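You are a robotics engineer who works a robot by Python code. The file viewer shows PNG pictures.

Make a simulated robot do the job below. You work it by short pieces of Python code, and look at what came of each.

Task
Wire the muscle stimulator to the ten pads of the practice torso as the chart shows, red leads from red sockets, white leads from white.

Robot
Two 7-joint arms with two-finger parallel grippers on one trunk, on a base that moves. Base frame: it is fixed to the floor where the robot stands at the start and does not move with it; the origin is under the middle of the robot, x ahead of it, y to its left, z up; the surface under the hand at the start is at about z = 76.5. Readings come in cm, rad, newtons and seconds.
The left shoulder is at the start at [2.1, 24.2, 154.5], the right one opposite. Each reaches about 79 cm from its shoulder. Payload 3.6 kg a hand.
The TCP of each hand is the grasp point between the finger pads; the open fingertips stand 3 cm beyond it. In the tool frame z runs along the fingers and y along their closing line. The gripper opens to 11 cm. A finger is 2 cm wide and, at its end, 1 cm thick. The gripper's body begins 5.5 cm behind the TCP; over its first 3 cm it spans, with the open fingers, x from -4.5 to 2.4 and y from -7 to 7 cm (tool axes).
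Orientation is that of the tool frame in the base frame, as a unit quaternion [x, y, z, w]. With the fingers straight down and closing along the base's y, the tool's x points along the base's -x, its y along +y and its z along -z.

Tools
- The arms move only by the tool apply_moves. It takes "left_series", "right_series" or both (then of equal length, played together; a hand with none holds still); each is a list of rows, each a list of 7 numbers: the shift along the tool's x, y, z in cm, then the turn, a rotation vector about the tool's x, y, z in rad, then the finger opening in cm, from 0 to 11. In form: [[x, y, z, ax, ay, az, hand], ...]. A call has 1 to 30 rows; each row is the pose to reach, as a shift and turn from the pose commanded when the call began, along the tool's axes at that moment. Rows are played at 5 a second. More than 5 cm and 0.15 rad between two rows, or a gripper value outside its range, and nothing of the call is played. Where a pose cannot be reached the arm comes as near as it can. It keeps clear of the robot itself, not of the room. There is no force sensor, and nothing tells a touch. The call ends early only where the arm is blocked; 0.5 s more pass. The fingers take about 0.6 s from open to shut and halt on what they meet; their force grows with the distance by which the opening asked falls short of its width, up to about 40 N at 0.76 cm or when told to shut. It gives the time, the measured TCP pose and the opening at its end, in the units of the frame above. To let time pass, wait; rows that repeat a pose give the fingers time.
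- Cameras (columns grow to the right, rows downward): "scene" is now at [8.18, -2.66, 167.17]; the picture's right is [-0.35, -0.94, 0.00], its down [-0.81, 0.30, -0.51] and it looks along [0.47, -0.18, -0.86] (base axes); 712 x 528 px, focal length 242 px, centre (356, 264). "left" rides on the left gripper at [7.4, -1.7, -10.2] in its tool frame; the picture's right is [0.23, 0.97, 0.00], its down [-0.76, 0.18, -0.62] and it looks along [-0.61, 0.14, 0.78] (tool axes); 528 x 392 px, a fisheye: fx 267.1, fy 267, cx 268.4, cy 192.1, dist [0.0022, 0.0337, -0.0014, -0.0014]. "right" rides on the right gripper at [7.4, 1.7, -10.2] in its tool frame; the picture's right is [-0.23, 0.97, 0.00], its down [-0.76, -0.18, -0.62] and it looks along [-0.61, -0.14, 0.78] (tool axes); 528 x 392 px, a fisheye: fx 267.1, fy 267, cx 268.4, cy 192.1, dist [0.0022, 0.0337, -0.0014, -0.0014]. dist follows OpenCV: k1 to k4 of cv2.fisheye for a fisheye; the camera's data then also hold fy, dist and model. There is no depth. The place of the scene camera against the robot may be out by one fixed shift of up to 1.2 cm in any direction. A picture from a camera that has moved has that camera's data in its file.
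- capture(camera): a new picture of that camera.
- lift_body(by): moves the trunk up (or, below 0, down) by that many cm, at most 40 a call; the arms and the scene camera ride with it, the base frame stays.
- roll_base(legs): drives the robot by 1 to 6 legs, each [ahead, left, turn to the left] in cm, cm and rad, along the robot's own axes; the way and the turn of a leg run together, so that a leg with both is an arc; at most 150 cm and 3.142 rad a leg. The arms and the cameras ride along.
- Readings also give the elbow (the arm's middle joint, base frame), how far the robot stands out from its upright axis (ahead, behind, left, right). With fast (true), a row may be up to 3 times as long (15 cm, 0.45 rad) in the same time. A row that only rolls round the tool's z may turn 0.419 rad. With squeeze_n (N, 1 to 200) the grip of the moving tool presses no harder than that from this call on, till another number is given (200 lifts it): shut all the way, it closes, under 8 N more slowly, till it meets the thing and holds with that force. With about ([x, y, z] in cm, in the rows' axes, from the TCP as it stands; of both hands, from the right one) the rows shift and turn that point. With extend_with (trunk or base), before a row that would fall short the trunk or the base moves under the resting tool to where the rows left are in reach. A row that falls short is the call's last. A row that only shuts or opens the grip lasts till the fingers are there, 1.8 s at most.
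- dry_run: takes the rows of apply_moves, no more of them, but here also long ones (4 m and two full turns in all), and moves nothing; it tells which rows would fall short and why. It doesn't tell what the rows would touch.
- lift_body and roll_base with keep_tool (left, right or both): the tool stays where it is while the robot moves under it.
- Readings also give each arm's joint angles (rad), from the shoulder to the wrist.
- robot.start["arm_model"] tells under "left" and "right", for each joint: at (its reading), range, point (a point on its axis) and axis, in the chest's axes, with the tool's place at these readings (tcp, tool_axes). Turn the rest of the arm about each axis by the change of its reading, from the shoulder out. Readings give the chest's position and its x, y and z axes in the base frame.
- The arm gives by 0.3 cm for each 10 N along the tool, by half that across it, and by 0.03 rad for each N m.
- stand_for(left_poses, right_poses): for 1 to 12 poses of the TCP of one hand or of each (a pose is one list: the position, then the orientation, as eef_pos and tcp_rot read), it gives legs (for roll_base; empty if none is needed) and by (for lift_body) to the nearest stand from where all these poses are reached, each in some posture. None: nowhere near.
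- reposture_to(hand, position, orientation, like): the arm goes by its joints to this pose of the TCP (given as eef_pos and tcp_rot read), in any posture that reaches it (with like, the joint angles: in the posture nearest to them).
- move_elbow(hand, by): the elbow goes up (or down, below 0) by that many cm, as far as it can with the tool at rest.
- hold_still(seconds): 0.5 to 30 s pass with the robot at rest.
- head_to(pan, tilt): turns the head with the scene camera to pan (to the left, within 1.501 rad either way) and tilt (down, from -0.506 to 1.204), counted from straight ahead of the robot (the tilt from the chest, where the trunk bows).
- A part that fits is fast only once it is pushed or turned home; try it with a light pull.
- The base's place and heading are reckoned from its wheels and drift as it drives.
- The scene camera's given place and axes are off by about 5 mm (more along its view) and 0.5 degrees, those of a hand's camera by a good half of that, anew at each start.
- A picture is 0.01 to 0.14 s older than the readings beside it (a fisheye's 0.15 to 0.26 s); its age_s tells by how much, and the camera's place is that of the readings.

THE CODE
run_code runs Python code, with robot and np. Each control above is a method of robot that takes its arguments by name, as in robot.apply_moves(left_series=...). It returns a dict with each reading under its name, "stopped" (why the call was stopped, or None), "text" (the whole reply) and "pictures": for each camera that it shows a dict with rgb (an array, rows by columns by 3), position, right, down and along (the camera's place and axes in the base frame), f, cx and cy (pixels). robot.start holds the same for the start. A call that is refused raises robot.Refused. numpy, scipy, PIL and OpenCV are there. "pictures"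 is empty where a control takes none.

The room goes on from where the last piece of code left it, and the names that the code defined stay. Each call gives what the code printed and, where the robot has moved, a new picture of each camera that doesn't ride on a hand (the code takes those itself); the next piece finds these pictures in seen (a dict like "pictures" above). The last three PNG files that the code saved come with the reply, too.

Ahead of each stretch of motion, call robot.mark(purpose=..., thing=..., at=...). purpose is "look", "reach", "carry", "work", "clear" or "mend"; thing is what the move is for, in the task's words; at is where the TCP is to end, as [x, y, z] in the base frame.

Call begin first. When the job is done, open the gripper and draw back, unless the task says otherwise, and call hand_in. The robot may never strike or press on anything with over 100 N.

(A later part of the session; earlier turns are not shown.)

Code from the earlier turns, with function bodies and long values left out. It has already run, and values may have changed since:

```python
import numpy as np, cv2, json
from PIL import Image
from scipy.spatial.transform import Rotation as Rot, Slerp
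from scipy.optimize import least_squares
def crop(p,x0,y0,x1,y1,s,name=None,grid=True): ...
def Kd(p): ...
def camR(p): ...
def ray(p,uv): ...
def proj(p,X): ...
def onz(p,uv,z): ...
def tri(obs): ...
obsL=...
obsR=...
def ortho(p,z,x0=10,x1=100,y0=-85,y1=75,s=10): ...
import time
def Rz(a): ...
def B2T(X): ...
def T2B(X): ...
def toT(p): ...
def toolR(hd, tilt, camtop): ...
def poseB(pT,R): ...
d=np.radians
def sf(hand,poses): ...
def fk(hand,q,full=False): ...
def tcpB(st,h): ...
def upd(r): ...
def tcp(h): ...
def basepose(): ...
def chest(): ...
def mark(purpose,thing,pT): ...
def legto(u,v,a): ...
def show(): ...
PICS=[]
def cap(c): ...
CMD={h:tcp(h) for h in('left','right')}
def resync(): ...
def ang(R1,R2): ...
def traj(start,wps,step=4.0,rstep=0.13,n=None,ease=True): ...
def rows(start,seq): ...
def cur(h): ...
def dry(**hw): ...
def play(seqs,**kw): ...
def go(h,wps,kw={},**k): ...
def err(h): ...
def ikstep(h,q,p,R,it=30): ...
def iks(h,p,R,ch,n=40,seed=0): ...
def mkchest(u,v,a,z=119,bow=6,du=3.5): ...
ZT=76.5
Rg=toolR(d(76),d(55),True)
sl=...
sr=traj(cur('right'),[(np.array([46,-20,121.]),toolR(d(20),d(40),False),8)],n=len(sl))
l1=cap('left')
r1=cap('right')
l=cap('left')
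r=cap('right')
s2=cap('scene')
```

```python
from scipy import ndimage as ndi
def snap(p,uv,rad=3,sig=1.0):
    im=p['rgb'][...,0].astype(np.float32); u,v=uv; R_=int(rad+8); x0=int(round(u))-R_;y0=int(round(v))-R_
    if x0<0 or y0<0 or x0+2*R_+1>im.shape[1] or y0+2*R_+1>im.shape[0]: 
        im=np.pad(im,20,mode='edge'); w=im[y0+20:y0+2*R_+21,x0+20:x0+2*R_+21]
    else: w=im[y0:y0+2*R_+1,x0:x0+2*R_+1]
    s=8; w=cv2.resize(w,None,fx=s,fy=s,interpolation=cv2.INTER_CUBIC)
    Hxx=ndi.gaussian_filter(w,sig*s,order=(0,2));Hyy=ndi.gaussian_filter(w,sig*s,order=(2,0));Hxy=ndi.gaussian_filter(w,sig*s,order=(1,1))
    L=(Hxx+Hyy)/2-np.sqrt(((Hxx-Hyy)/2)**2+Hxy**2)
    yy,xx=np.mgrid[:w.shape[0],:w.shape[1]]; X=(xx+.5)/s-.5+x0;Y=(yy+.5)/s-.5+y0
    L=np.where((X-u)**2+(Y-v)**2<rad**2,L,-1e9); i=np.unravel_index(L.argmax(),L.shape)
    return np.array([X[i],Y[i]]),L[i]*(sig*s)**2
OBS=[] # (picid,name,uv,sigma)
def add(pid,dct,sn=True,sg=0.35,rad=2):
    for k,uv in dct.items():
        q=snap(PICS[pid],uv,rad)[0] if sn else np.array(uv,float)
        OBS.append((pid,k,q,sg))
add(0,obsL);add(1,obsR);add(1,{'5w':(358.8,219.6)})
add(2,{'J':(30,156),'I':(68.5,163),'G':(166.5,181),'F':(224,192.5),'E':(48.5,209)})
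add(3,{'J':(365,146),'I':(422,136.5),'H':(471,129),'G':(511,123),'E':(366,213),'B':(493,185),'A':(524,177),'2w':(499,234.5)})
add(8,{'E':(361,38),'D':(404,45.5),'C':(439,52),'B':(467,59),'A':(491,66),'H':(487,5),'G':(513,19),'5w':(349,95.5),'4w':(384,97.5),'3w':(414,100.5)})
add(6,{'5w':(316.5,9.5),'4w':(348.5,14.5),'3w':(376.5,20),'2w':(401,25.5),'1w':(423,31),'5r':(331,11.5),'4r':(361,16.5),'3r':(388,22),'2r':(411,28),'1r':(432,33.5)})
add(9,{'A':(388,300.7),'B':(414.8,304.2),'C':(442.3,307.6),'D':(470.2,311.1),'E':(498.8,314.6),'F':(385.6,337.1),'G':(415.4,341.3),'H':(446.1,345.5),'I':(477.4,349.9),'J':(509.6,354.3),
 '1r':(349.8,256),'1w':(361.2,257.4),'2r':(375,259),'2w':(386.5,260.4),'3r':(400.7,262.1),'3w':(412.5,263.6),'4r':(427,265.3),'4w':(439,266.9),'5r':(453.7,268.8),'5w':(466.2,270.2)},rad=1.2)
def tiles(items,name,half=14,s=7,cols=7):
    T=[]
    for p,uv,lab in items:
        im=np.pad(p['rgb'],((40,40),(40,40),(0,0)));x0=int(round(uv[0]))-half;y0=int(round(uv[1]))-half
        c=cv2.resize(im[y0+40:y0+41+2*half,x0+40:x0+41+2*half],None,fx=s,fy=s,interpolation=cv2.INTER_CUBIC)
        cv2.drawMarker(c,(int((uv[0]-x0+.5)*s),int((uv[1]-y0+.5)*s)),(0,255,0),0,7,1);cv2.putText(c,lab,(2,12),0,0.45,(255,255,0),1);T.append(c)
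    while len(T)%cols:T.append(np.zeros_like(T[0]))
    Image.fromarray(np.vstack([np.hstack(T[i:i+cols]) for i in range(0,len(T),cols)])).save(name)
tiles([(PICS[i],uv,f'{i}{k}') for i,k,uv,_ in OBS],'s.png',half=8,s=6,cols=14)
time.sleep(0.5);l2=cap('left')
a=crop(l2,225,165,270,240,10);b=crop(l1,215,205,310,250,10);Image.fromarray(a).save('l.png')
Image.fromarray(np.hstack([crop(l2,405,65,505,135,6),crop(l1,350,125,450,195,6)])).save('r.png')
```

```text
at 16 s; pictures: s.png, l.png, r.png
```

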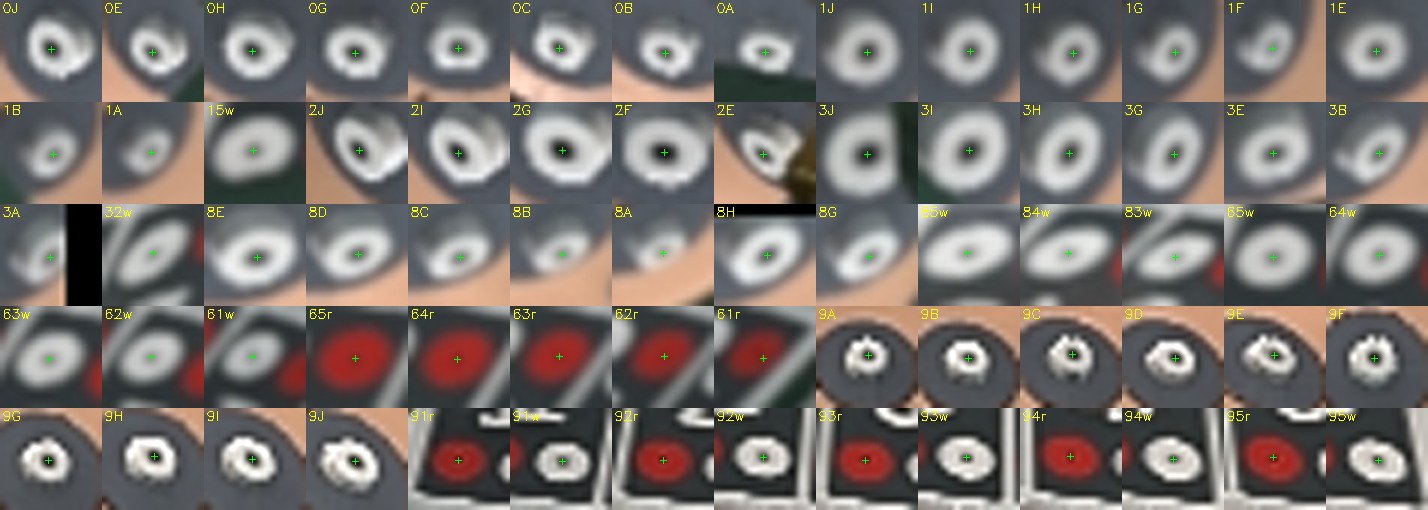

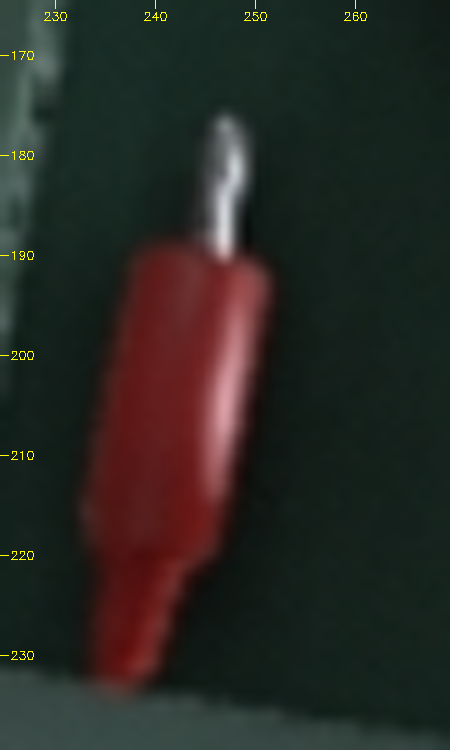

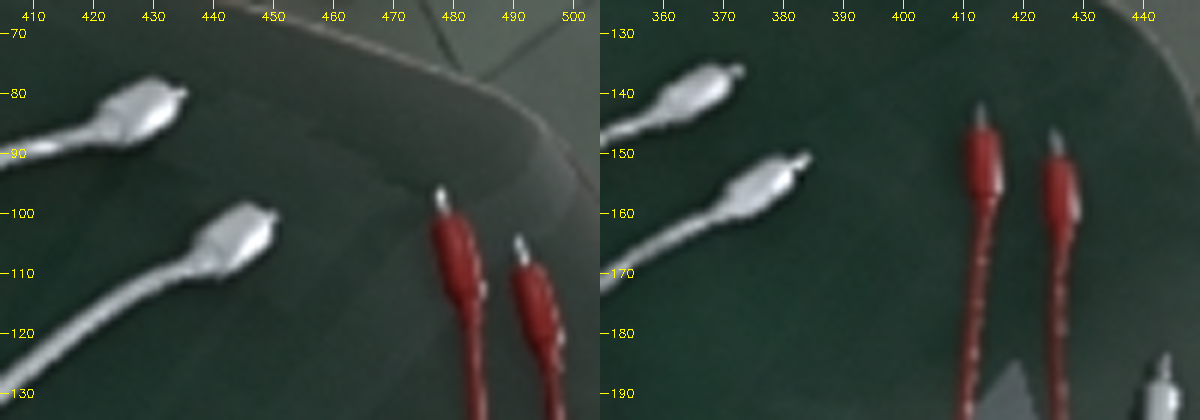

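```python
add(10,{'tR1':(247.3,177),'tW1a':(434.6,80),'tW1b':(450,100.5),'tR2a':(477.9,96.5),'tR2b':(491,104.8)},sn=False,sg=0.5)
add(5,{'tR1':(235.2,218.3),'tW1a':(372.8,136.1),'tW1b':(383.8,150.8),'tR2a':(412.8,142.8),'tR2b':(425.2,147)},sn=False,sg=0.5)
add(0,{'tW5a':(31.2,147),'tW5b':(38.2,163)},sn=False,sg=0.6);add(1,{'tW5a':(236.3,175.9),'tW5b':(245.5,192.7)},sn=False,sg=0.6);add(8,{'tW5a':(198,57.5),'tW5b':(213,71.8)},sn=False,sg=0.8)
SOCK=[f'{i}{c}' for i in range(1,6) for c in 'rw']
def grid(g):
    o={}
    for i,k in enumerate('ABCDEFGHIJ'):
        o[k]=np.array([g[0],g[1],g[2]])+Rz(g[3])@[-(i//5)*g[4],-(i%5-2)*g[5],0]
    for i,k in enumerate(SOCK):
        o[k]=np.array([g[6],g[7],g[8]])+Rz(g[9])@[0,-(i//2-2)*g[10]-(i%2-.5)*g[11],0]
    return o
G0=np.array([51.7,5.7,83.8,0,8.8,6.1,66,14.5,81.7,0,7.1,3.2])
MC={'left':np.zeros(6),'right':np.zeros(6),'scene':np.zeros(6)}
def cal(p,mc=None,extra=None):
    mc=MC[p['cam']] if mc is None else mc
    if extra is not None: mc=mc+extra
    q=dict(p);R=camR(p); q['position']=p['position']+R@mc[:3]; R=R@Rot.from_rotvec(mc[3:]).as_matrix()
    q['right'],q['down'],q['along']=R.T; return q
def standkey(p): return p.get('stand',0)
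for p in PICS: p['stand']=0 if p['id']<2 else 1
STAND=1
def BA(OBS,ref,ps=0.05,rs=0.0015,verbose=True):
    pids=sorted({o[0] for o in OBS}); free=sorted({o[1] for o in OBS if o[1][0]=='t'}); stands=sorted({PICS[i]['stand'] for i in pids}-{ref})
    F0=[tri([(PICS[i],uv) for i,k,uv,_ in OBS if k==f])[0] for f in free]
    x0=np.r_[G0,np.zeros(18),np.ravel(F0),np.zeros(3*len(stands)),np.zeros(6*len(pids))]
    by={i:[o for o in OBS if o[0]==i] for i in pids}
    def unpack(x):
        a=30;F=x[a:a+3*len(free)].reshape(-1,3);a+=3*len(free);S=x[a:a+3*len(stands)].reshape(-1,3);a+=3*len(stands)
        return x[:12],dict(zip(['left','right','scene'],x[12:30].reshape(3,6))),dict(zip(free,F)),dict(zip(stands,S)),dict(zip(pids,x[a:].reshape(-1,6)))
    def res(x,raw=False):
        g,mc,F,S,E=unpack(x); pts=grid(g);pts.update(F);out=[];rw={}
        for i in pids:
            p=PICS[i];X=np.array([pts[o[1]] for o in by[i]])
            if p['stand'] in S:
                s_=S[p['stand']];c=np.array([60,10,0]);X=(X-c)@Rz(s_[2]).T+c+[s_[0],s_[1],0]
            e=proj(cal(p,mc[p['cam']],E[i]),X)-np.array([o[2] for o in by[i]]);rw[i]=e
            out.append((e/np.array([o[3] for o in by[i]])[:,None]).ravel())
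            out.append(E[i]/np.r_[[ps]*3,[rs]*3])
        for c in mc: out.append(mc[c]/(np.r_[[.7]*3,[.009]*3] if c=='scene' else np.r_[[.25]*3,[.005]*3]))
        for s_ in S.values(): out.append(s_/[2,2,.03])
        return rw if raw else np.concatenate(out)
    sol=least_squares(res,x0,loss='soft_l1',f_scale=2,x_scale='jac')
    sd=np.sqrt(np.diag(np.linalg.pinv(sol.jac.T@sol.jac)))
    u=unpack(sol.x);us=unpack(sd)
    if verbose:
        with np.printoptions(precision=3):
            print('grid',u[0],'\n sd',us[0])
            for c in u[1]:print(c,u[1][c][:3],np.degrees(u[1][c][3:]),'sd',us[1][c][:3],np.degrees(us[1][c][3:]))
            for f in u[2]:print(f,u[2][f],us[2][f])
            print('stands',u[3]); rw=res(sol.x,True)
            for i in pids:print(i,PICS[i]['cam'],'rms',np.sqrt((rw[i]**2).mean()).round(2),u[4][i][:3],np.degrees(u[4][i][3:]))
    return u
U=BA(OBS,1)
```

```text
grid [52.018  5.913 83.73   0.004  8.973  6.181 65.335 14.06  82.713 -0.011  6.99   3.219] 
 sd [0.143 0.192 0.181 0.003 0.048 0.031 0.205 0.223 0.204 0.004 0.036 0.044]
left [ 0.292  0.209 -0.003] [-0.294 -0.122  0.014] sd [0.213 0.154 0.141] [0.184 0.165 0.141]
right [-0.101  0.242 -0.145] [ 0.133 -0.116  0.074] sd [0.194 0.153 0.116] [0.143 0.148 0.111]
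scene [-0.028  0.492  0.387] [-0.378  0.151  0.032] sd [0.336 0.288 0.243] [0.266 0.297 0.194]
tR1 [56.13  82.021 78.641] [0.252 0.274 0.805]
tR2a [98.135 96.218 76.89 ] [0.613 0.334 0.44 ]
tR2b [102.246  95.243  76.729] [0.672 0.334 0.458]
tW1a [86.654 97.448 76.939] [0.482 0.335 0.409]
tW1b [88.841 94.096 76.682] [0.504 0.302 0.413]
tW5a [ 62.259 -23.711  77.585] [0.319 0.239 0.336]
tW5b [ 65.842 -21.771  77.442] [0.347 0.239 0.339]
stands {0: array([ 0.15 ,  0.067, -0.001])}
0 left rms 0.08 [0.006 0.009 0.   ] [-0.031  0.012 -0.012]
1 right rms 0.1 [-0.009 -0.009  0.004] [ 0.019 -0.012 -0.003]
2 left rms 0.08 [ 0.004 -0.002 -0.   ] [-0.002  0.007  0.003]
3 right rms 0.07 [-0.009  0.03   0.007] [-0.046 -0.019  0.012]
5 left rms 0.19 [-0.03  -0.01  -0.003] [ 0.021 -0.07   0.009]
6 right rms 0.28 [ 0.018 -0.004  0.001] [ 0.012  0.025 -0.   ]
8 right rms 0.13 [-0.004 -0.008 -0.019] [ 0.026 -0.004 -0.002]
9 scene rms 0.07 [-0.     0.002  0.002] [-0.01   0.004  0.001]
10 left rms 0.11 [0.031 0.01  0.003] [-0.011  0.035  0.001]
at 16 s; pictures: none, as the robot has not moved
```

```python
MC.update(U[1]);G0=U[0].copy();PT=grid(G0)
def bright(im,g=0.6): return (255*(im/255.)**g).astype(np.uint8)
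def cr(pid,x,y,hw=22,s=9): return bright(crop(PICS[pid],x-hw,y-hw,x+hw,y+hw,s))
Image.fromarray(np.vstack([np.hstack([cr(2,165,131),cr(0,360,168),cr(10,232,141),cr(10,305,155)]),np.hstack([cr(3,182,172),cr(3,375,133),cr(8,202,167),cr(6,350,137)])])).save('s.png')
```

```text
at 16 s; pictures: s.png
```

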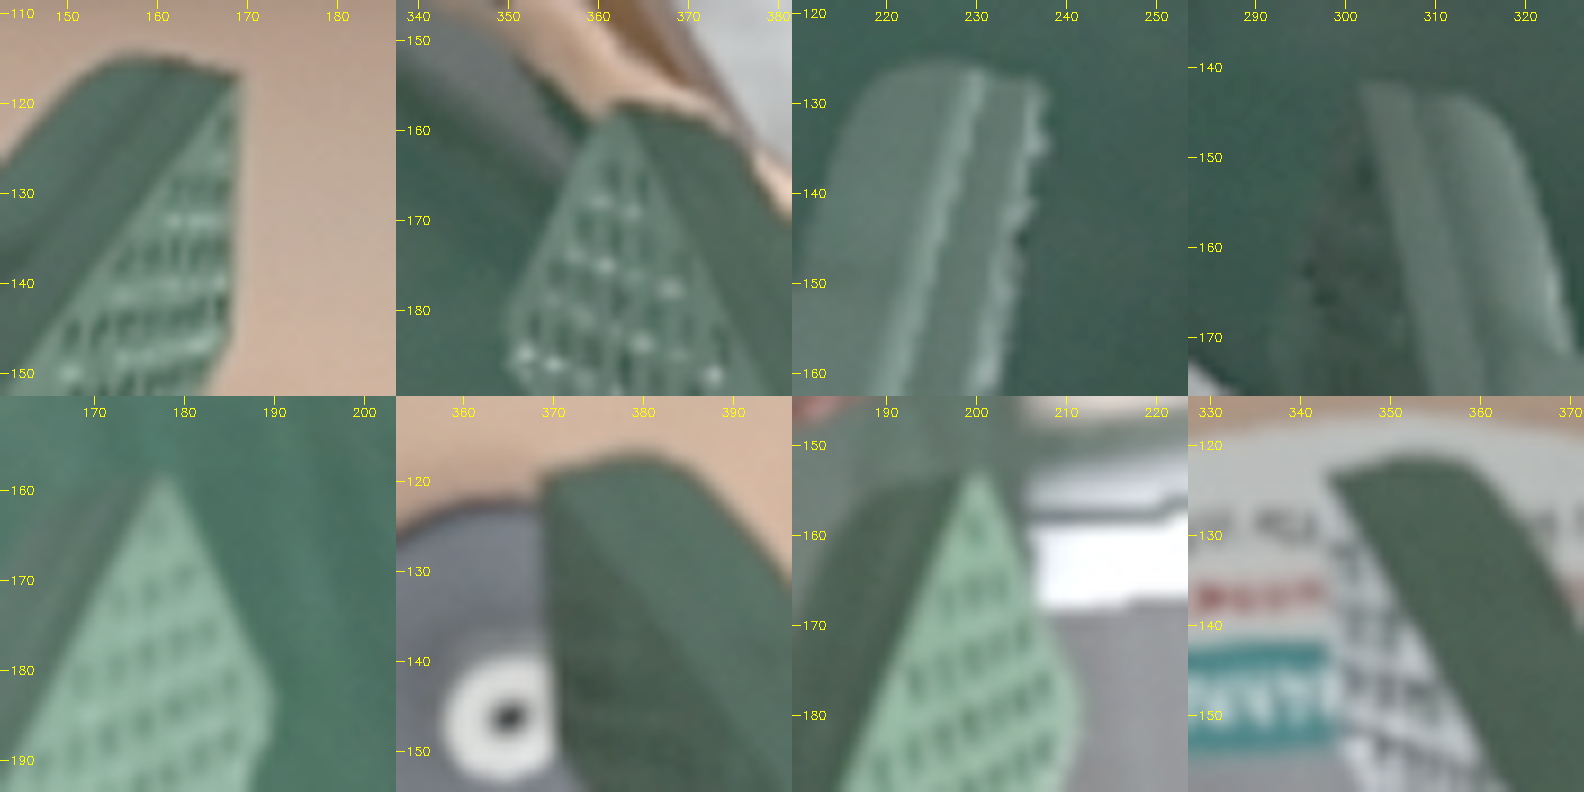

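```python
MR={h:Rot.from_matrix([p['tcp'][1].T@camR(p) for p in PICS if p['cam']==h]).mean().as_matrix() for h in('left','right')}
MP={'left':np.array([7.37,-1.73,-10.24]),'right':np.array([7.37,1.73,-10.24])}
def toolcam(h):
    p=dict([q for q in PICS if q['cam']==h][0]); p['position']=MP[h]; p['right'],p['down'],p['along']=MR[h].T; return p
FO=[('left',10.99,1,-1,(169.5,116.8)),('left',10.99,-1,-1,(168.3,146.5)),('left',10.99,1,1,(361.5,156.6)),('left',10.99,-1,1,(349,182.5)),('left',3.42,1,-1,(237.3,127.3)),('left',3.42,1,1,(301.6,141.5)),
('right',10.99,1,-1,(177.7,157.8)),('right',10.99,-1,-1,(190.8,183.8)),('right',10.99,1,1,(368.5,118.8)),('right',10.99,-1,1,(370.2,149.5)),('right',7.98,1,-1,(200.3,151.8)),('right',7.98,-1,-1,(212,179)),('right',7.98,1,1,(342.7,122.8))]
TC={h:toolcam(h) for h in('left','right')}
def fres(mc,f): return np.array([proj(cal(TC[h],mc[h]),[sx*f[0]+f[3],sy*(w/2+f[1]),f[2]])[0]-uv for h,w,sx,sy,uv in FO])
def BA(OBS,ref,ps=0.05,rs=0.0015,verbose=True):
    pids=sorted({o[0] for o in OBS}); free=sorted({o[1] for o in OBS if o[1][0]=='t'}); stands=sorted({PICS[i]['stand'] for i in pids}-{ref})
    F0=[tri([(PICS[i],uv) for i,k,uv,_ in OBS if k==f])[0] for f in free]
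    x0=np.r_[G0,MC['left'],MC['right'],MC['scene'],[1,0,3,0],np.ravel(F0),np.zeros(3*len(stands)),np.zeros(6*len(pids))]
    by={i:[o for o in OBS if o[0]==i] for i in pids}
    def unpack(x):
        a=34;F=x[a:a+3*len(free)].reshape(-1,3);a+=3*len(free);S=x[a:a+3*len(stands)].reshape(-1,3);a+=3*len(stands)
        return x[:12],dict(zip(['left','right','scene'],x[12:30].reshape(3,6))),dict(zip(free,F)),dict(zip(stands,S)),dict(zip(pids,x[a:].reshape(-1,6))),x[30:34]
    def res(x,raw=False):
        g,mc,F,S,E,f=unpack(x); pts=grid(g);pts.update(F);out=[];rw={}
        for i in pids:
            p=PICS[i];X=np.array([pts[o[1]] for o in by[i]])
            if p['stand'] in S:
                s_=S[p['stand']];c=np.array([60,10,0]);X=(X-c)@Rz(s_[2]).T+c+[s_[0],s_[1],0]
            e=proj(cal(p,mc[p['cam']],E[i]),X)-np.array([o[2] for o in by[i]]);rw[i]=e
            out.append((e/np.array([o[3] for o in by[i]])[:,None]).ravel())
            out.append(E[i]/np.r_[[ps]*3,[rs]*3])
        for c in mc: out.append(mc[c]/(np.r_[[.7]*3,[.009]*3] if c=='scene' else np.r_[[.25]*3,[.005]*3]))
        for s_ in S.values(): out.append(s_/[2,2,.03])
        out.append(fres(mc,f).ravel()/0.5);out.append((f-[1,0,3,0])/[.1,.2,.1,.05])
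        return rw if raw else np.concatenate(out)
    sol=least_squares(res,x0,loss='soft_l1',f_scale=2,x_scale='jac')
    sd=np.sqrt(np.diag(np.linalg.pinv(sol.jac.T@sol.jac)))
    u=unpack(sol.x);us=unpack(sd)
    if verbose:
        with np.printoptions(precision=3):
            print('grid',u[0],'\n sd',us[0])
            for c in u[1]:print(c,u[1][c][:3],np.degrees(u[1][c][3:]),'sd',us[1][c][:3],np.degrees(us[1][c][3:]))
            for f in u[2]:print(f,u[2][f],us[2][f])
            print('finger',u[5],us[5],np.abs(fres(u[1],u[5])).max())
            print('stands',u[3]); rw=res(sol.x,True)
            if verbose>1:
              for i in pids:print(i,PICS[i]['cam'],'rms',np.sqrt((rw[i]**2).mean()).round(2),u[4][i][:3],np.degrees(u[4][i][3:]))
    return u
U=BA(OBS,1,verbose=2)
```

```text
grid [52.013  5.791 83.546  0.006  8.985  6.189 65.333 13.959 82.525 -0.01   6.994  3.219] 
 sd [0.098 0.052 0.112 0.002 0.029 0.013 0.15  0.096 0.141 0.003 0.024 0.042]
left [0.162 0.09  0.048] [-0.198 -0.06  -0.078] sd [0.04  0.08  0.087] [0.161 0.131 0.093]
right [-0.288  0.114 -0.066] [ 0.152 -0.061  0.018] sd [0.036 0.07  0.085] [0.135 0.112 0.072]
scene [0.08  0.627 0.444] [-0.392  0.13  -0.025] sd [0.274 0.272 0.214] [0.26  0.291 0.173]
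tR1 [56.072 82.248 78.452] [0.125 0.256 0.791]
tR2a [98.072 96.483 76.932] [0.572 0.313 0.407]
tR2b [102.183  95.512  76.779] [0.637 0.312 0.424]
tW1a [86.595 97.705 76.953] [0.428 0.317 0.384]
tW1b [88.788 94.351 76.695] [0.452 0.281 0.387]
tW5a [ 62.298 -23.847  77.403] [0.288 0.11  0.3  ]
tW5b [ 65.887 -21.902  77.25 ] [0.318 0.114 0.305]
finger [ 0.994  0.11   2.859 -0.022] [0.012 0.025 0.097 0.048] 0.7006145005862834
stands {0: array([ 0.137,  0.062, -0.001])}
0 left rms 0.1 [ 0.013 -0.002 -0.008] [-0.02   0.012  0.013]
1 right rms 0.11 [-0.008  0.003  0.015] [-0.006 -0.018 -0.002]
2 left rms 0.09 [ 0.006 -0.007  0.004] [0.001 0.014 0.021]
3 right rms 0.09 [-0.003  0.071  0.034] [-0.088 -0.051  0.02 ]
5 left rms 0.21 [-0.033 -0.009 -0.003] [ 0.018 -0.074  0.013]
6 right rms 0.27 [ 0.027 -0.005 -0.006] [0.025 0.054 0.024]
8 right rms 0.16 [-0.003 -0.006 -0.054] [0.046 0.025 0.019]
9 scene rms 0.07 [0.    0.003 0.002] [-0.01   0.004 -0.001]
10 left rms 0.12 [0.033 0.009 0.003] [-0.01   0.036 -0.003]
at 16 s; pictures: none, as the robot has not moved
```

```python
MC.update(U[1]);G0=U[0].copy();PT=grid(G0)
DIM=dict(r=0.6,L=2.55,pin=1.2,rp=0.19,r1=0.42,r2=0.28,L2=1.1)
def axis(hd,pit=0): return np.array([np.cos(hd)*np.cos(pit),np.sin(hd)*np.cos(pit),np.sin(pit)])
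def circ(c,a,r,n=28):
    e1=np.cross(a,[0.3,0.5,0.81]);e1/=np.linalg.norm(e1);e2=np.cross(a,e1);t=np.linspace(0,2*np.pi,n,endpoint=False)
    return c+r*(np.outer(np.cos(t),e1)+np.outer(np.sin(t),e2))
def hull(uv): return cv2.convexHull((uv).astype(np.float32)).reshape(-1,2)
def plugpolys(p,f,a,D=None):
    D=D or DIM
    body=hull(proj(p,np.r_[circ(f,a,D['r']),circ(f-D['L']*a,a,D['r'])]))
    pin=hull(proj(p,np.r_[circ(f,a,D['rp']),circ(f+(D['pin']-.19)*a,a,D['rp']),circ(f+(D['pin']-.05)*a,a,D['rp']*.65),[f+D['pin']*a]]))
    tail=hull(proj(p,np.r_[circ(f-D['L']*a,a,D['r1']),circ(f-(D['L']+D['L2'])*a,a,D['r2'])]))
    return body,pin,tail
def overlay(p,plugs=(),pts=(),c=None,hw=45,s=7,g=0.7,rings=()):
    if c is None: c=proj(p,plugs[0][0]-0.8*plugs[0][1])[0]
    x0=int(np.clip(c[0]-hw,0,p['rgb'].shape[1]-2*hw));y0=int(np.clip(c[1]-hw,0,p['rgb'].shape[0]-2*hw))
    im=bright(crop(p,x0,y0,x0+2*hw,y0+2*hw,s),g)
    tf=lambda uv:((np.array(uv)-[x0,y0]+.5)*s)
    for f,a in plugs:
        for poly in plugpolys(p,f,a):
            q=tf(poly)
            for i in range(len(q)):
                A,B=q[i],q[(i+1)%len(q)]
                for t in np.arange(0,1,6/max(np.linalg.norm(B-A),6)): cv2.circle(im,tuple((A+t*(B-A)).astype(int).tolist()),0,(0,255,255),-1)
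    for X in pts: cv2.drawMarker(im,tuple(tf(proj(p,X)[0]).astype(int).tolist()),(0,255,0),0,9,1)
    for X,r_ in rings:
        for q in tf(proj(p,circ(X,np.array([0,0,1.]),r_,36))): cv2.circle(im,tuple(q.astype(int).tolist()),1,(0,255,0),-1)
    return im
def colmask(p,col):
    im=p['rgb'].astype(np.float32)
    if col=='r': M=np.clip((im[...,0]-im[...,1]+15)/75,0,1)
    else: M=np.clip((im.min(-1)-45)/100,0,1)
    return M
def edgepts(p,f,a,D):
    c=p['position'];w=c-(f-a*D['L']/2);wp=w-(w@a)*a;dist=np.linalg.norm(wp);e1=wp/dist;e2=np.cross(a,e1)
    r=D['r'];cs=r/dist;sn=np.sqrt(1-cs*cs);X=[];Nn=[];W=[]
    for sg in(1,-1):
        n=cs*e1+sg*sn*e2
        for s_ in np.linspace(-D['L']+.2,-.2,12): X.append(f+a*s_+r*n);Nn.append(n);W.append(1)
    for s_,sa,ths,wt in((0,1,[-65,-50,-35,35,50,65],1.),(-D['L'],-1,[-65,65],.5)):
        facing=((c-(f+a*s_))@a)*sa>0
        for th in np.radians(ths):
            n=(-1 if facing else 1)*np.cos(th)*e1+np.sin(th)*e2
            X.append(f+a*s_+r*n);Nn.append(sa*a);W.append(wt)
    X=np.array(X);u0=proj(p,X);n=proj(p,X+0.01*np.array(Nn))-u0;n/=np.linalg.norm(n,axis=1)[:,None]
    return u0,n,np.array(W)
def samp(M,uv): return ndi.map_coordinates(M,[uv[:,1],uv[:,0]],order=1,mode='nearest')
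def escore(p,M,f,a,D,dl=1.2):
    u0,n,W=edgepts(p,f,a,D); return (W*(samp(M,u0-dl*n)-samp(M,u0+dl*n))).sum()/W.sum()
from scipy.optimize import minimize
def fitplug(ps,col,f0,hd0,free=(),sr=0.8):
    Ms=[colmask(p,col) for p in ps];Mb=[ndi.gaussian_filter(M,1.5) for M in Ms]
    def un(x):
        D=dict(DIM);z=f0[2];pit=0
        for k,v in zip(free,x[3:]):
            if k=='z':z=z+v
            elif k=='pit':pit=v*.3
            else:D[k]=D[k]+v
        return np.array([f0[0]+x[0],f0[1]+x[1],z]),axis(hd0+x[2]*.5,pit),D
    def cost(x,MM,dl): 
        f,a,D=un(x);return -np.mean([escore(p,M,f,a,D,dl) for p,M in zip(ps,MM)])
    n=3+len(free);rng=np.random.default_rng(0)
    C=[np.r_[rng.uniform(-sr,sr,2),rng.uniform(-.5,.5),np.zeros(n-3)] for _ in range(250)];C.sort(key=lambda x:cost(x,Mb,3))
    best=None
    for x in C[:3]:
        for MM,dl,sz in((Mb,2.5,.15),(Ms,1.2,.05)):
            r=minimize(cost,x,args=(MM,dl),method='Nelder-Mead',options=dict(initial_simplex=np.vstack([x,x+sz*np.eye(n)]),xatol=2e-3,fatol=1e-4));x=r.x
        if best is None or r.fun<best.fun:best=r
    f,a,D=un(best.x); print('plug',f,'hd',np.degrees(np.arctan2(a[1],a[0])).round(1),'pit',np.degrees(np.arcsin(a[2])).round(1),'score',round(-best.fun,2),{k:round(D[k],3) for k in free if k in D})
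    return f,a
c10=cal(l2);f0=onz(c10,(245,190),77.1)[0]
f,a=fitplug([c10],'r',f0,d(76),free=('r','L'))
Image.fromarray(overlay(c10,[(f,a)],hw=40,s=8)).save('l.png')
PHI=d(35)
def grasppose(f,a,phi=PHI,m=0.35,zt=None,clear=0.05):
    zt=ZT if zt is None else zt
    hd=np.arctan2(a[1],a[0]);R=toolR(hd,np.pi/2-phi,True);ah=axis(hd)
    corner=f-ah*(m+2*np.sin(phi));corner[2]=zt+clear
    return corner-R@[-1,0,2.95],R
gp,gR=grasppose(f,a);print(gp)
```

```text
plug [55.86 81.4  77.1 ] hd 73.9 pit 0.0 score 0.61 {'r': np.float64(0.62), 'L': np.float64(2.502)}
[54.93 78.19 79.06]
at 16 s; pictures: l.png
```

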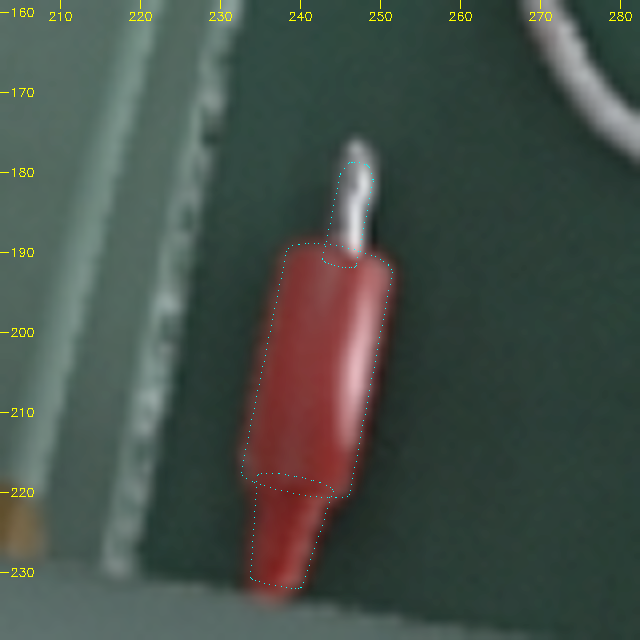

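```python
DIM.update(r=0.62,L=2.5,pin=1.45)
def look(h,wait=0.45):
    time.sleep(wait);p=cap(h);p['stand']=STAND;p['cmd']=CMD[h] if h!='scene' else None
    return cal(p)
def camtool(p):
    q=PICS[p['id']];R=camR(q)@MR[q['cam']].T;return q['position']-R@MP[q['cam']],R
def rep(p):
    t,R=camtool(p);h=p['cam'];print('cam-tcp minus cmd',t-CMD[h][0],np.degrees(Rot.from_matrix(R@CMD[h][1].T).as_rotvec()))
mark('reach','plug of the near red lead',gp)
rep(c10)
go('left',[(gp+[0,0,2.2],gR,3.2)],step=2.5)
c11=look('left');rep(c11)
f1,a1=fitplug([c11],'r',f,d(74),free=('r','L'),sr=.4)
f2,a2=fitplug([c10,c11],'r',f,d(74),free=('r','L','z'),sr=.4)
Image.fromarray(overlay(c11,[(f1,a1)],hw=60,s=7)).save('l.png')
```

```text
cam-tcp minus cmd [ 0.02 -0.08  0.04] [-0.07  0.04 -0.03]
left at [54.9  77.92 81.16] err [-0.04 -0.27 -0.1 ] rot [-0.18  0.07  0.22] w 3.29 q [ 0.75  0.95 -0.95  1.33  0.64 -1.66 -0.79] elb [ 23.77  68.01 102.86]
cam-tcp minus cmd [-0.12 -0.22  0.01] [-0.13  0.22  0.4 ]
plug [56.02 81.49 77.1 ] hd 74.3 pit 0.0 score 0.6 {'r': np.float64(0.622), 'L': np.float64(2.458)}
plug [55.75 81.03 78.2 ] hd 73.1 pit 0.0 score 0.62 {'r': np.float64(0.588), 'L': np.float64(0.402)}
at 17 s; pictures: scene, l.png
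```

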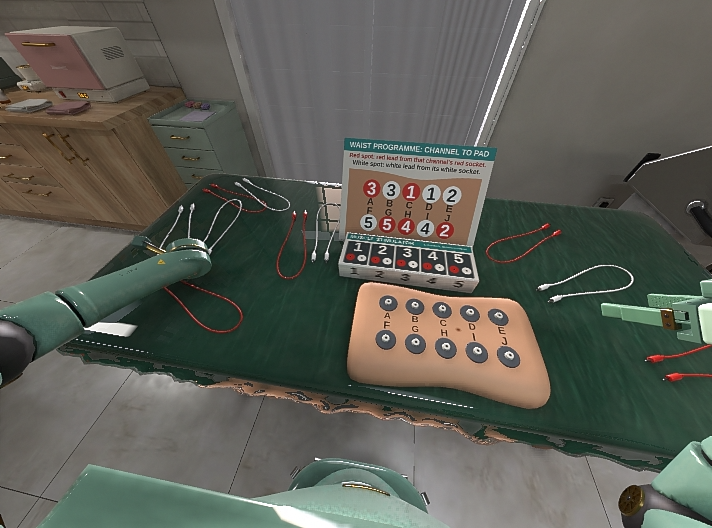

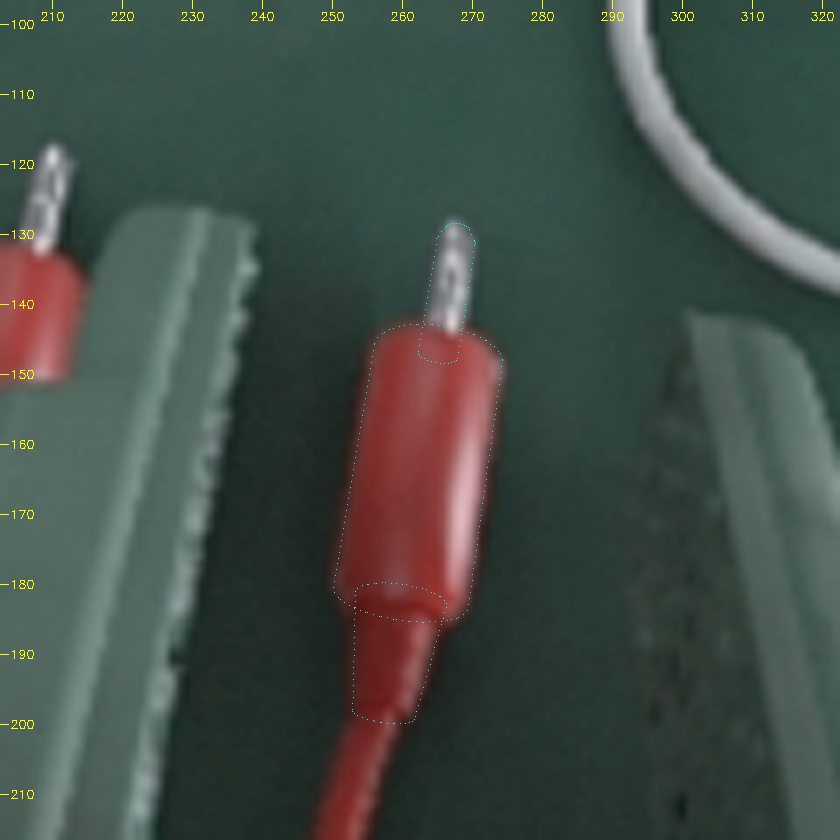

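```python
DIM.update(L=2.48)
f1,a1=fitplug([c11],'r',f1,d(74),sr=.2)
gp,gR=grasppose(f1,a1)
t,R=camtool(c11)
off=CMD['left'][0]-t
go('left',[(gp+off*[1,1,1],gR,2.6)],n=3)
c12=look('left');rep(c12)
f2,a2=fitplug([c12],'r',f1,d(74),sr=.3)
t,R=camtool(c12);print('in tool',(f2-t)@R,a2@R,'corner z',(t+R@[-1,0,2.95])[2])
play({'left':[(CMD['left'][0],CMD['left'][1],0)]});err('left')
c13=look('left');rep(c13)
f3,a3=fitplug([c13],'r',f2,d(74),sr=.3)
t,R=camtool(c13);print('in tool',(f3-t)@R,a3@R)
Image.fromarray(np.hstack([overlay(c12,[(f2,a2)],hw=50,s=7),overlay(c13,[(f3,a3)],hw=50,s=7)])).save('l.png')
```

```text
plug [56.02 81.5  77.1 ] hd 74.3 pit 0.0 score 0.6 {}
left at [55.21 78.15 79.  ] err [-0.04 -0.36 -0.05] rot [-0.12  0.15 -0.15] w 2.56 q [ 0.76  0.9  -0.98  1.23  0.59 -1.58 -0.81] elb [ 24.68  67.25 101.9 ]
cam-tcp minus cmd [-0.05 -0.37 -0.09] [-0.12  0.16 -0.05]
plug [55.89 81.1  77.1 ] hd 73.8 pit 0.0 score 0.53 {}
in tool [ 0.23 -0.12  3.56] [0.58 0.01 0.82] corner z 76.44790364978671
left at [55.25 78.13 79.05] err [ 0.01 -0.37 -0.  ] rot [-0.12  0.15 -0.15] w 1.01 q [ 0.76  0.9  -0.98  1.23  0.59 -1.59 -0.81] elb [ 24.68  67.25 101.9 ]
cam-tcp minus cmd [-0.04 -0.29 -0.05] [-0.23  0.27  0.03]
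plug [56.15 81.31 77.1 ] hd 71.2 pit 0.0 score 0.33 {}
in tool [0.32 0.09 3.74] [0.58 0.06 0.81]
at 19 s; pictures: scene, l.png
```

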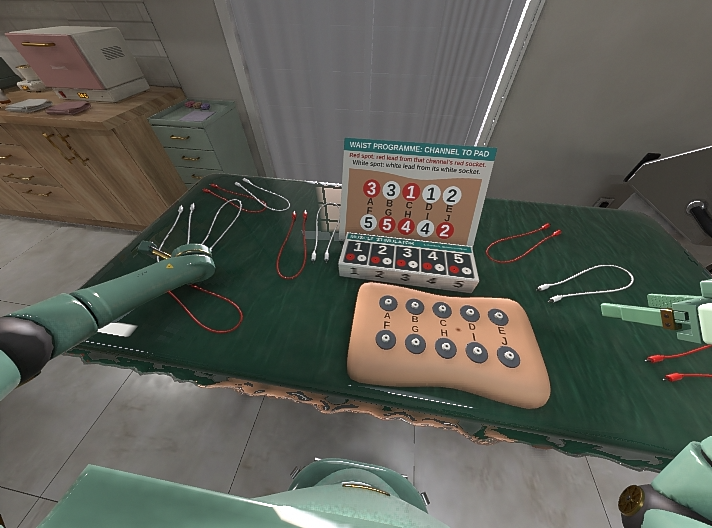

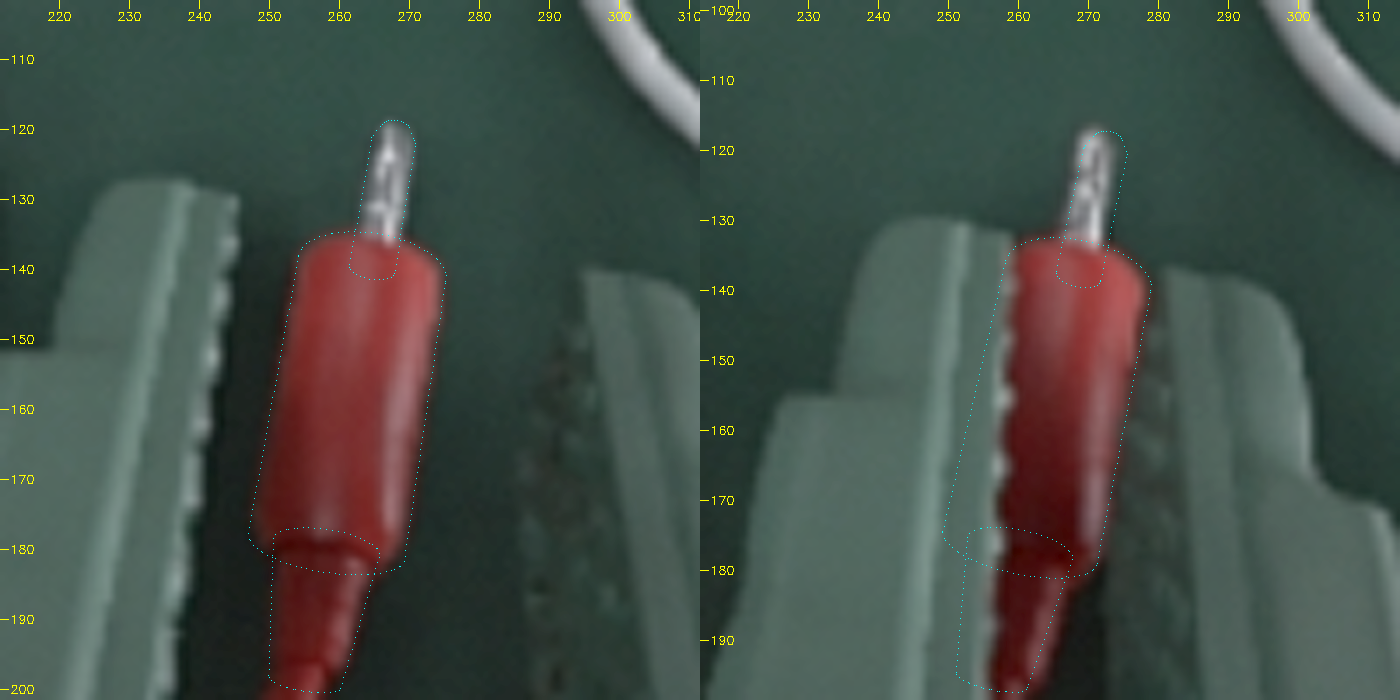

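```python
ims=[ortho(c,76.75,x0=50,x1=68,y0=76,y1=94,s=22) for c in (c10,c11,c12,c13)]
Image.fromarray(bright(np.hstack(ims))).save('l.png')
for c in (c10,c11,c12,c13):
    M=colmask(c,'w');out=[]
    for (A,B) in (((57.6,86,76.75),(60.5,86,76.75)),((66,87,76.75),(66,93,76.75)),((78,93,76.75),(78,98,76.75))):
        t=np.linspace(0,1,200)[:,None];X=np.array(A)*(1-t)+np.array(B)*t;m=samp(M,proj(c,X));m=np.maximum(m-.4,0)
        out.append((X*m[:,None]).sum(0)[:2]/m.sum())
    print(np.array(out).ravel(),c['position'])
```

```text
[58.71 86.   66.   91.37 78.   94.33] [53.02 75.2  99.89]
[58.86 86.   66.   91.54 78.   94.55] [52.23 74.36 93.16]
[58.84 86.   66.   90.93 78.   93.98] [52.59 74.53 90.85]
[58.78 86.   66.   91.31 78.   94.36] [52.63 74.63 90.9 ]
at 19 s; pictures: l.png
```

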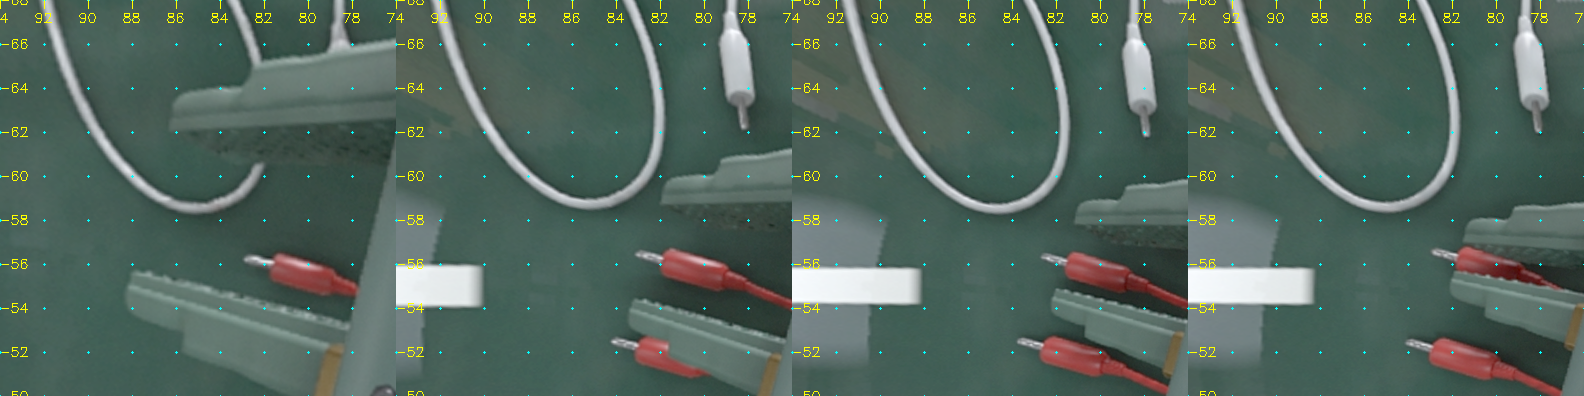

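```python
def curvepts(c,region,z=76.75):
    M=colmask(c,'w');Ms=ndi.gaussian_filter(c['rgb'].min(-1).astype(np.float32),1.2)
    out=[]
    for A,B in region:
        t=np.linspace(0,1,300)[:,None];X=np.r_[A,z]*(1-t)+np.r_[B,z]*t;uv=proj(c,X);m=samp(Ms,uv);m=np.maximum(m-(m.max()+m.min())/2,0)
        out.append((uv*m[:,None]).sum(0)/m.sum())
    return np.array(out)
Image.fromarray(np.hstack([bright(crop(c,190,50,528,240,2.3)) for c in (c11,c12)])).save('l.png')
from skimage.registration import phase_cross_correlation
```

```text
Traceback (most recent call last):
  File "code23", line 10, in <module>
    from skimage.registration import phase_cross_correlation
ModuleNotFoundError: No module named 'skimage'
at 19 s; pictures: l.png
```

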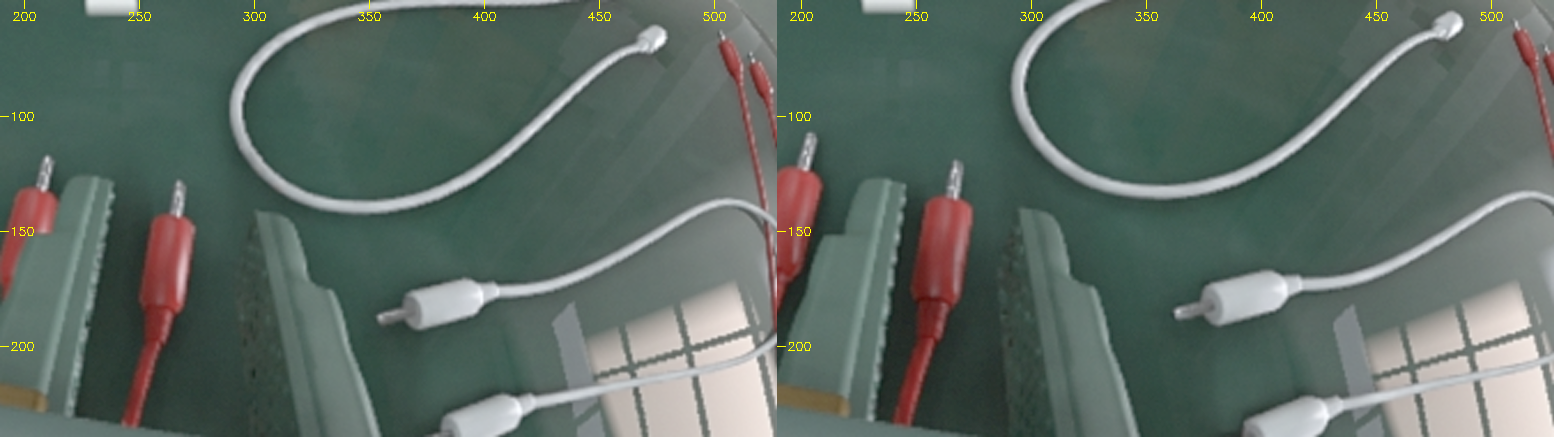

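```python
def ridge(c,s=1.5):
    g=c['rgb'].min(-1).astype(np.float32);return ndi.gaussian_filter(g,s)-ndi.gaussian_filter(g,s*4)
R11=ridge(c11);yy,xx=np.nonzero((R11>22))
uv=np.c_[xx,yy].astype(float);X=onz(c11,uv,76.8)
keep=(X[:,0]>57.5)&(X[:,0]<86)&(X[:,1]>77)&(X[:,1]<99)&(uv[:,1]<182)&(uv[:,0]>280)&~((uv[:,0]<345)&(uv[:,1]>142))&~((uv[:,0]>430)&(uv[:,1]>170))&~((uv[:,0]<405)&(uv[:,1]>160))&~((uv[:,0]>462)&(uv[:,1]<80))
X=X[keep];print(len(X))
def shifted(c,x):
    q=dict(c);q['position']=c['position']+x[:3];R=Rot.from_rotvec(x[3:]).as_matrix()@camR(c);q['right'],q['down'],q['along']=R.T;return q
for c in (c11,c10,c12,c13):
    best=np.zeros(6)
    for s_ in (4,2.5,1.5):
        Rg_=ridge(c,s_)
        r=minimize(lambda x:-samp(Rg_,proj(shifted(c,x*[1,1,1,.05,.05,.05]),X)).mean()+.02*(x**2).sum(),best,method='Powell');best=r.x
    print(c['id'],best[:3],np.degrees(best[3:]*.05),round(r.fun,1))
for c in (c10,c11,c12):
    fitplug([c],'r',f1,d(74),free=('z',),sr=.3)
```

```text
2332
11 [-0. -0. -0.] [-0. -0.  0.] -50.7
10 [ 0.19 -0.02  0.33] [-0.03  0.09  0.32] -42.1
12 [0.13 0.17 1.  ] [-0.91  0.56  0.5 ] -49.0
13 [0.08 0.12 0.58] [-0.94  0.16  0.36] -48.9
plug [55.85 81.38 77.17] hd 73.9 pit 0.0 score 0.61 {}
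plug [56.02 81.51 77.09] hd 74.2 pit 0.0 score 0.6 {}
plug [56.06 81.44 76.41] hd 74.1 pit 0.0 score 0.57 {}
at 19 s; pictures: none, as the robot has not moved
```

```python
c14=look('left',1.0);rep(c14)
def flow(a,b,box):
    x0,y0,x1,y1=box;A=a['rgb'][y0:y1,x0:x1].mean(-1).astype(np.float32);B=b['rgb'][y0:y1,x0:x1].mean(-1).astype(np.float32)
    W=np.eye(2,3,dtype=np.float32)
    try: cv2.findTransformECC(A,B,W,cv2.MOTION_TRANSLATION,(3,60,1e-5),None,3)
    except Exception as e: return None
    return W[:,2]
for A,B in((PICS[7],PICS[10]),(c12,c13),(c13,c14)):
    print(A['id'],B['id'],A['age_s'],B['age_s'],flow(A,B,(286,45,345,115)),flow(A,B,(365,160,425,200)),flow(A,B,(460,45,525,100)),flow(A,B,(175,95,222,128)))
print(robot.capture(camera='left')['taken'])
```

```text
cam-tcp minus cmd [-0.04 -0.29 -0.05] [-0.23  0.27  0.03]
7 10 0.231 0.231 [ 0.02 -0.  ] [ 0.01 -0.01] [0. 0.] [-0.08 -0.04]
12 13 0.214 0.233 [ 0.32 -2.83] [ 2.12 -1.49] [ 1.57 -1.7 ] [-1.19 -3.23]
13 14 0.233 0.233 [0. 0.] [-0.02  0.01] [-0.01 -0.  ] [ 0.   -0.02]
at 19 s; pictures: none, as the robot has not moved
```

```python
mark('carry','red lead to socket 1 red',[63.3,29.6,90])
go('left',[(CMD['left'][0]+[0,0,2.2],CMD['left'][1],0)],n=2)
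c15=look('left');rep(c15)
upd(robot.hold_still(seconds=0.5))
c16=look('left');rep(c16);err('left')
A,B=c15,c16;print(flow(A,B,(286,60,345,135)),flow(A,B,(365,160,425,200)),flow(A,B,(460,45,525,100)))
for c in (c15,c16):
    best=np.zeros(6)
    for s_ in (4,2.5,1.5):
        Rg_=ridge(c,s_)
        r=minimize(lambda x:-samp(Rg_,proj(shifted(c,x*[1,1,1,.05,.05,.05]),X)).mean()+.02*(x**2).sum(),best,method='Powell');best=r.x
    print(c['id'],best[:3],np.degrees(best[3:]*.05),round(r.fun,1))
Image.fromarray(np.hstack([bright(crop(c,220,100,320,215,7)) for c in (c13,c16)])).save('l.png')
```

```text
left at [55.09 78.38 81.37] err [-0.16 -0.13  0.12] rot [-0.12  0.15 -0.15] w 1.01 q [ 0.76  0.94 -0.95  1.3   0.63 -1.64 -0.81] elb [ 24.33  67.75 103.01]
cam-tcp minus cmd [-0.05 -0.25  0.05] [-0.17  0.19 -0.03]
cam-tcp minus cmd [-0.02 -0.26  0.03] [-0.16  0.19 -0.02]
left at [55.12 78.37 81.35] err [-0.12 -0.13  0.1 ] rot [-0.12  0.15 -0.15] w 1.01 q [ 0.76  0.94 -0.95  1.3   0.63 -1.64 -0.81] elb [ 24.33  67.75 103.01]
[-1.55  3.75] [-3.24  2.49] [-1.74  2.23]
15 [ 0.12  0.05 -0.34] [0.25 0.33 0.06] -49.8
16 [-0.07  0.26  0.06] [-0.13 -0.19  0.  ] -50.7
at 20 s; pictures: scene, l.png
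```

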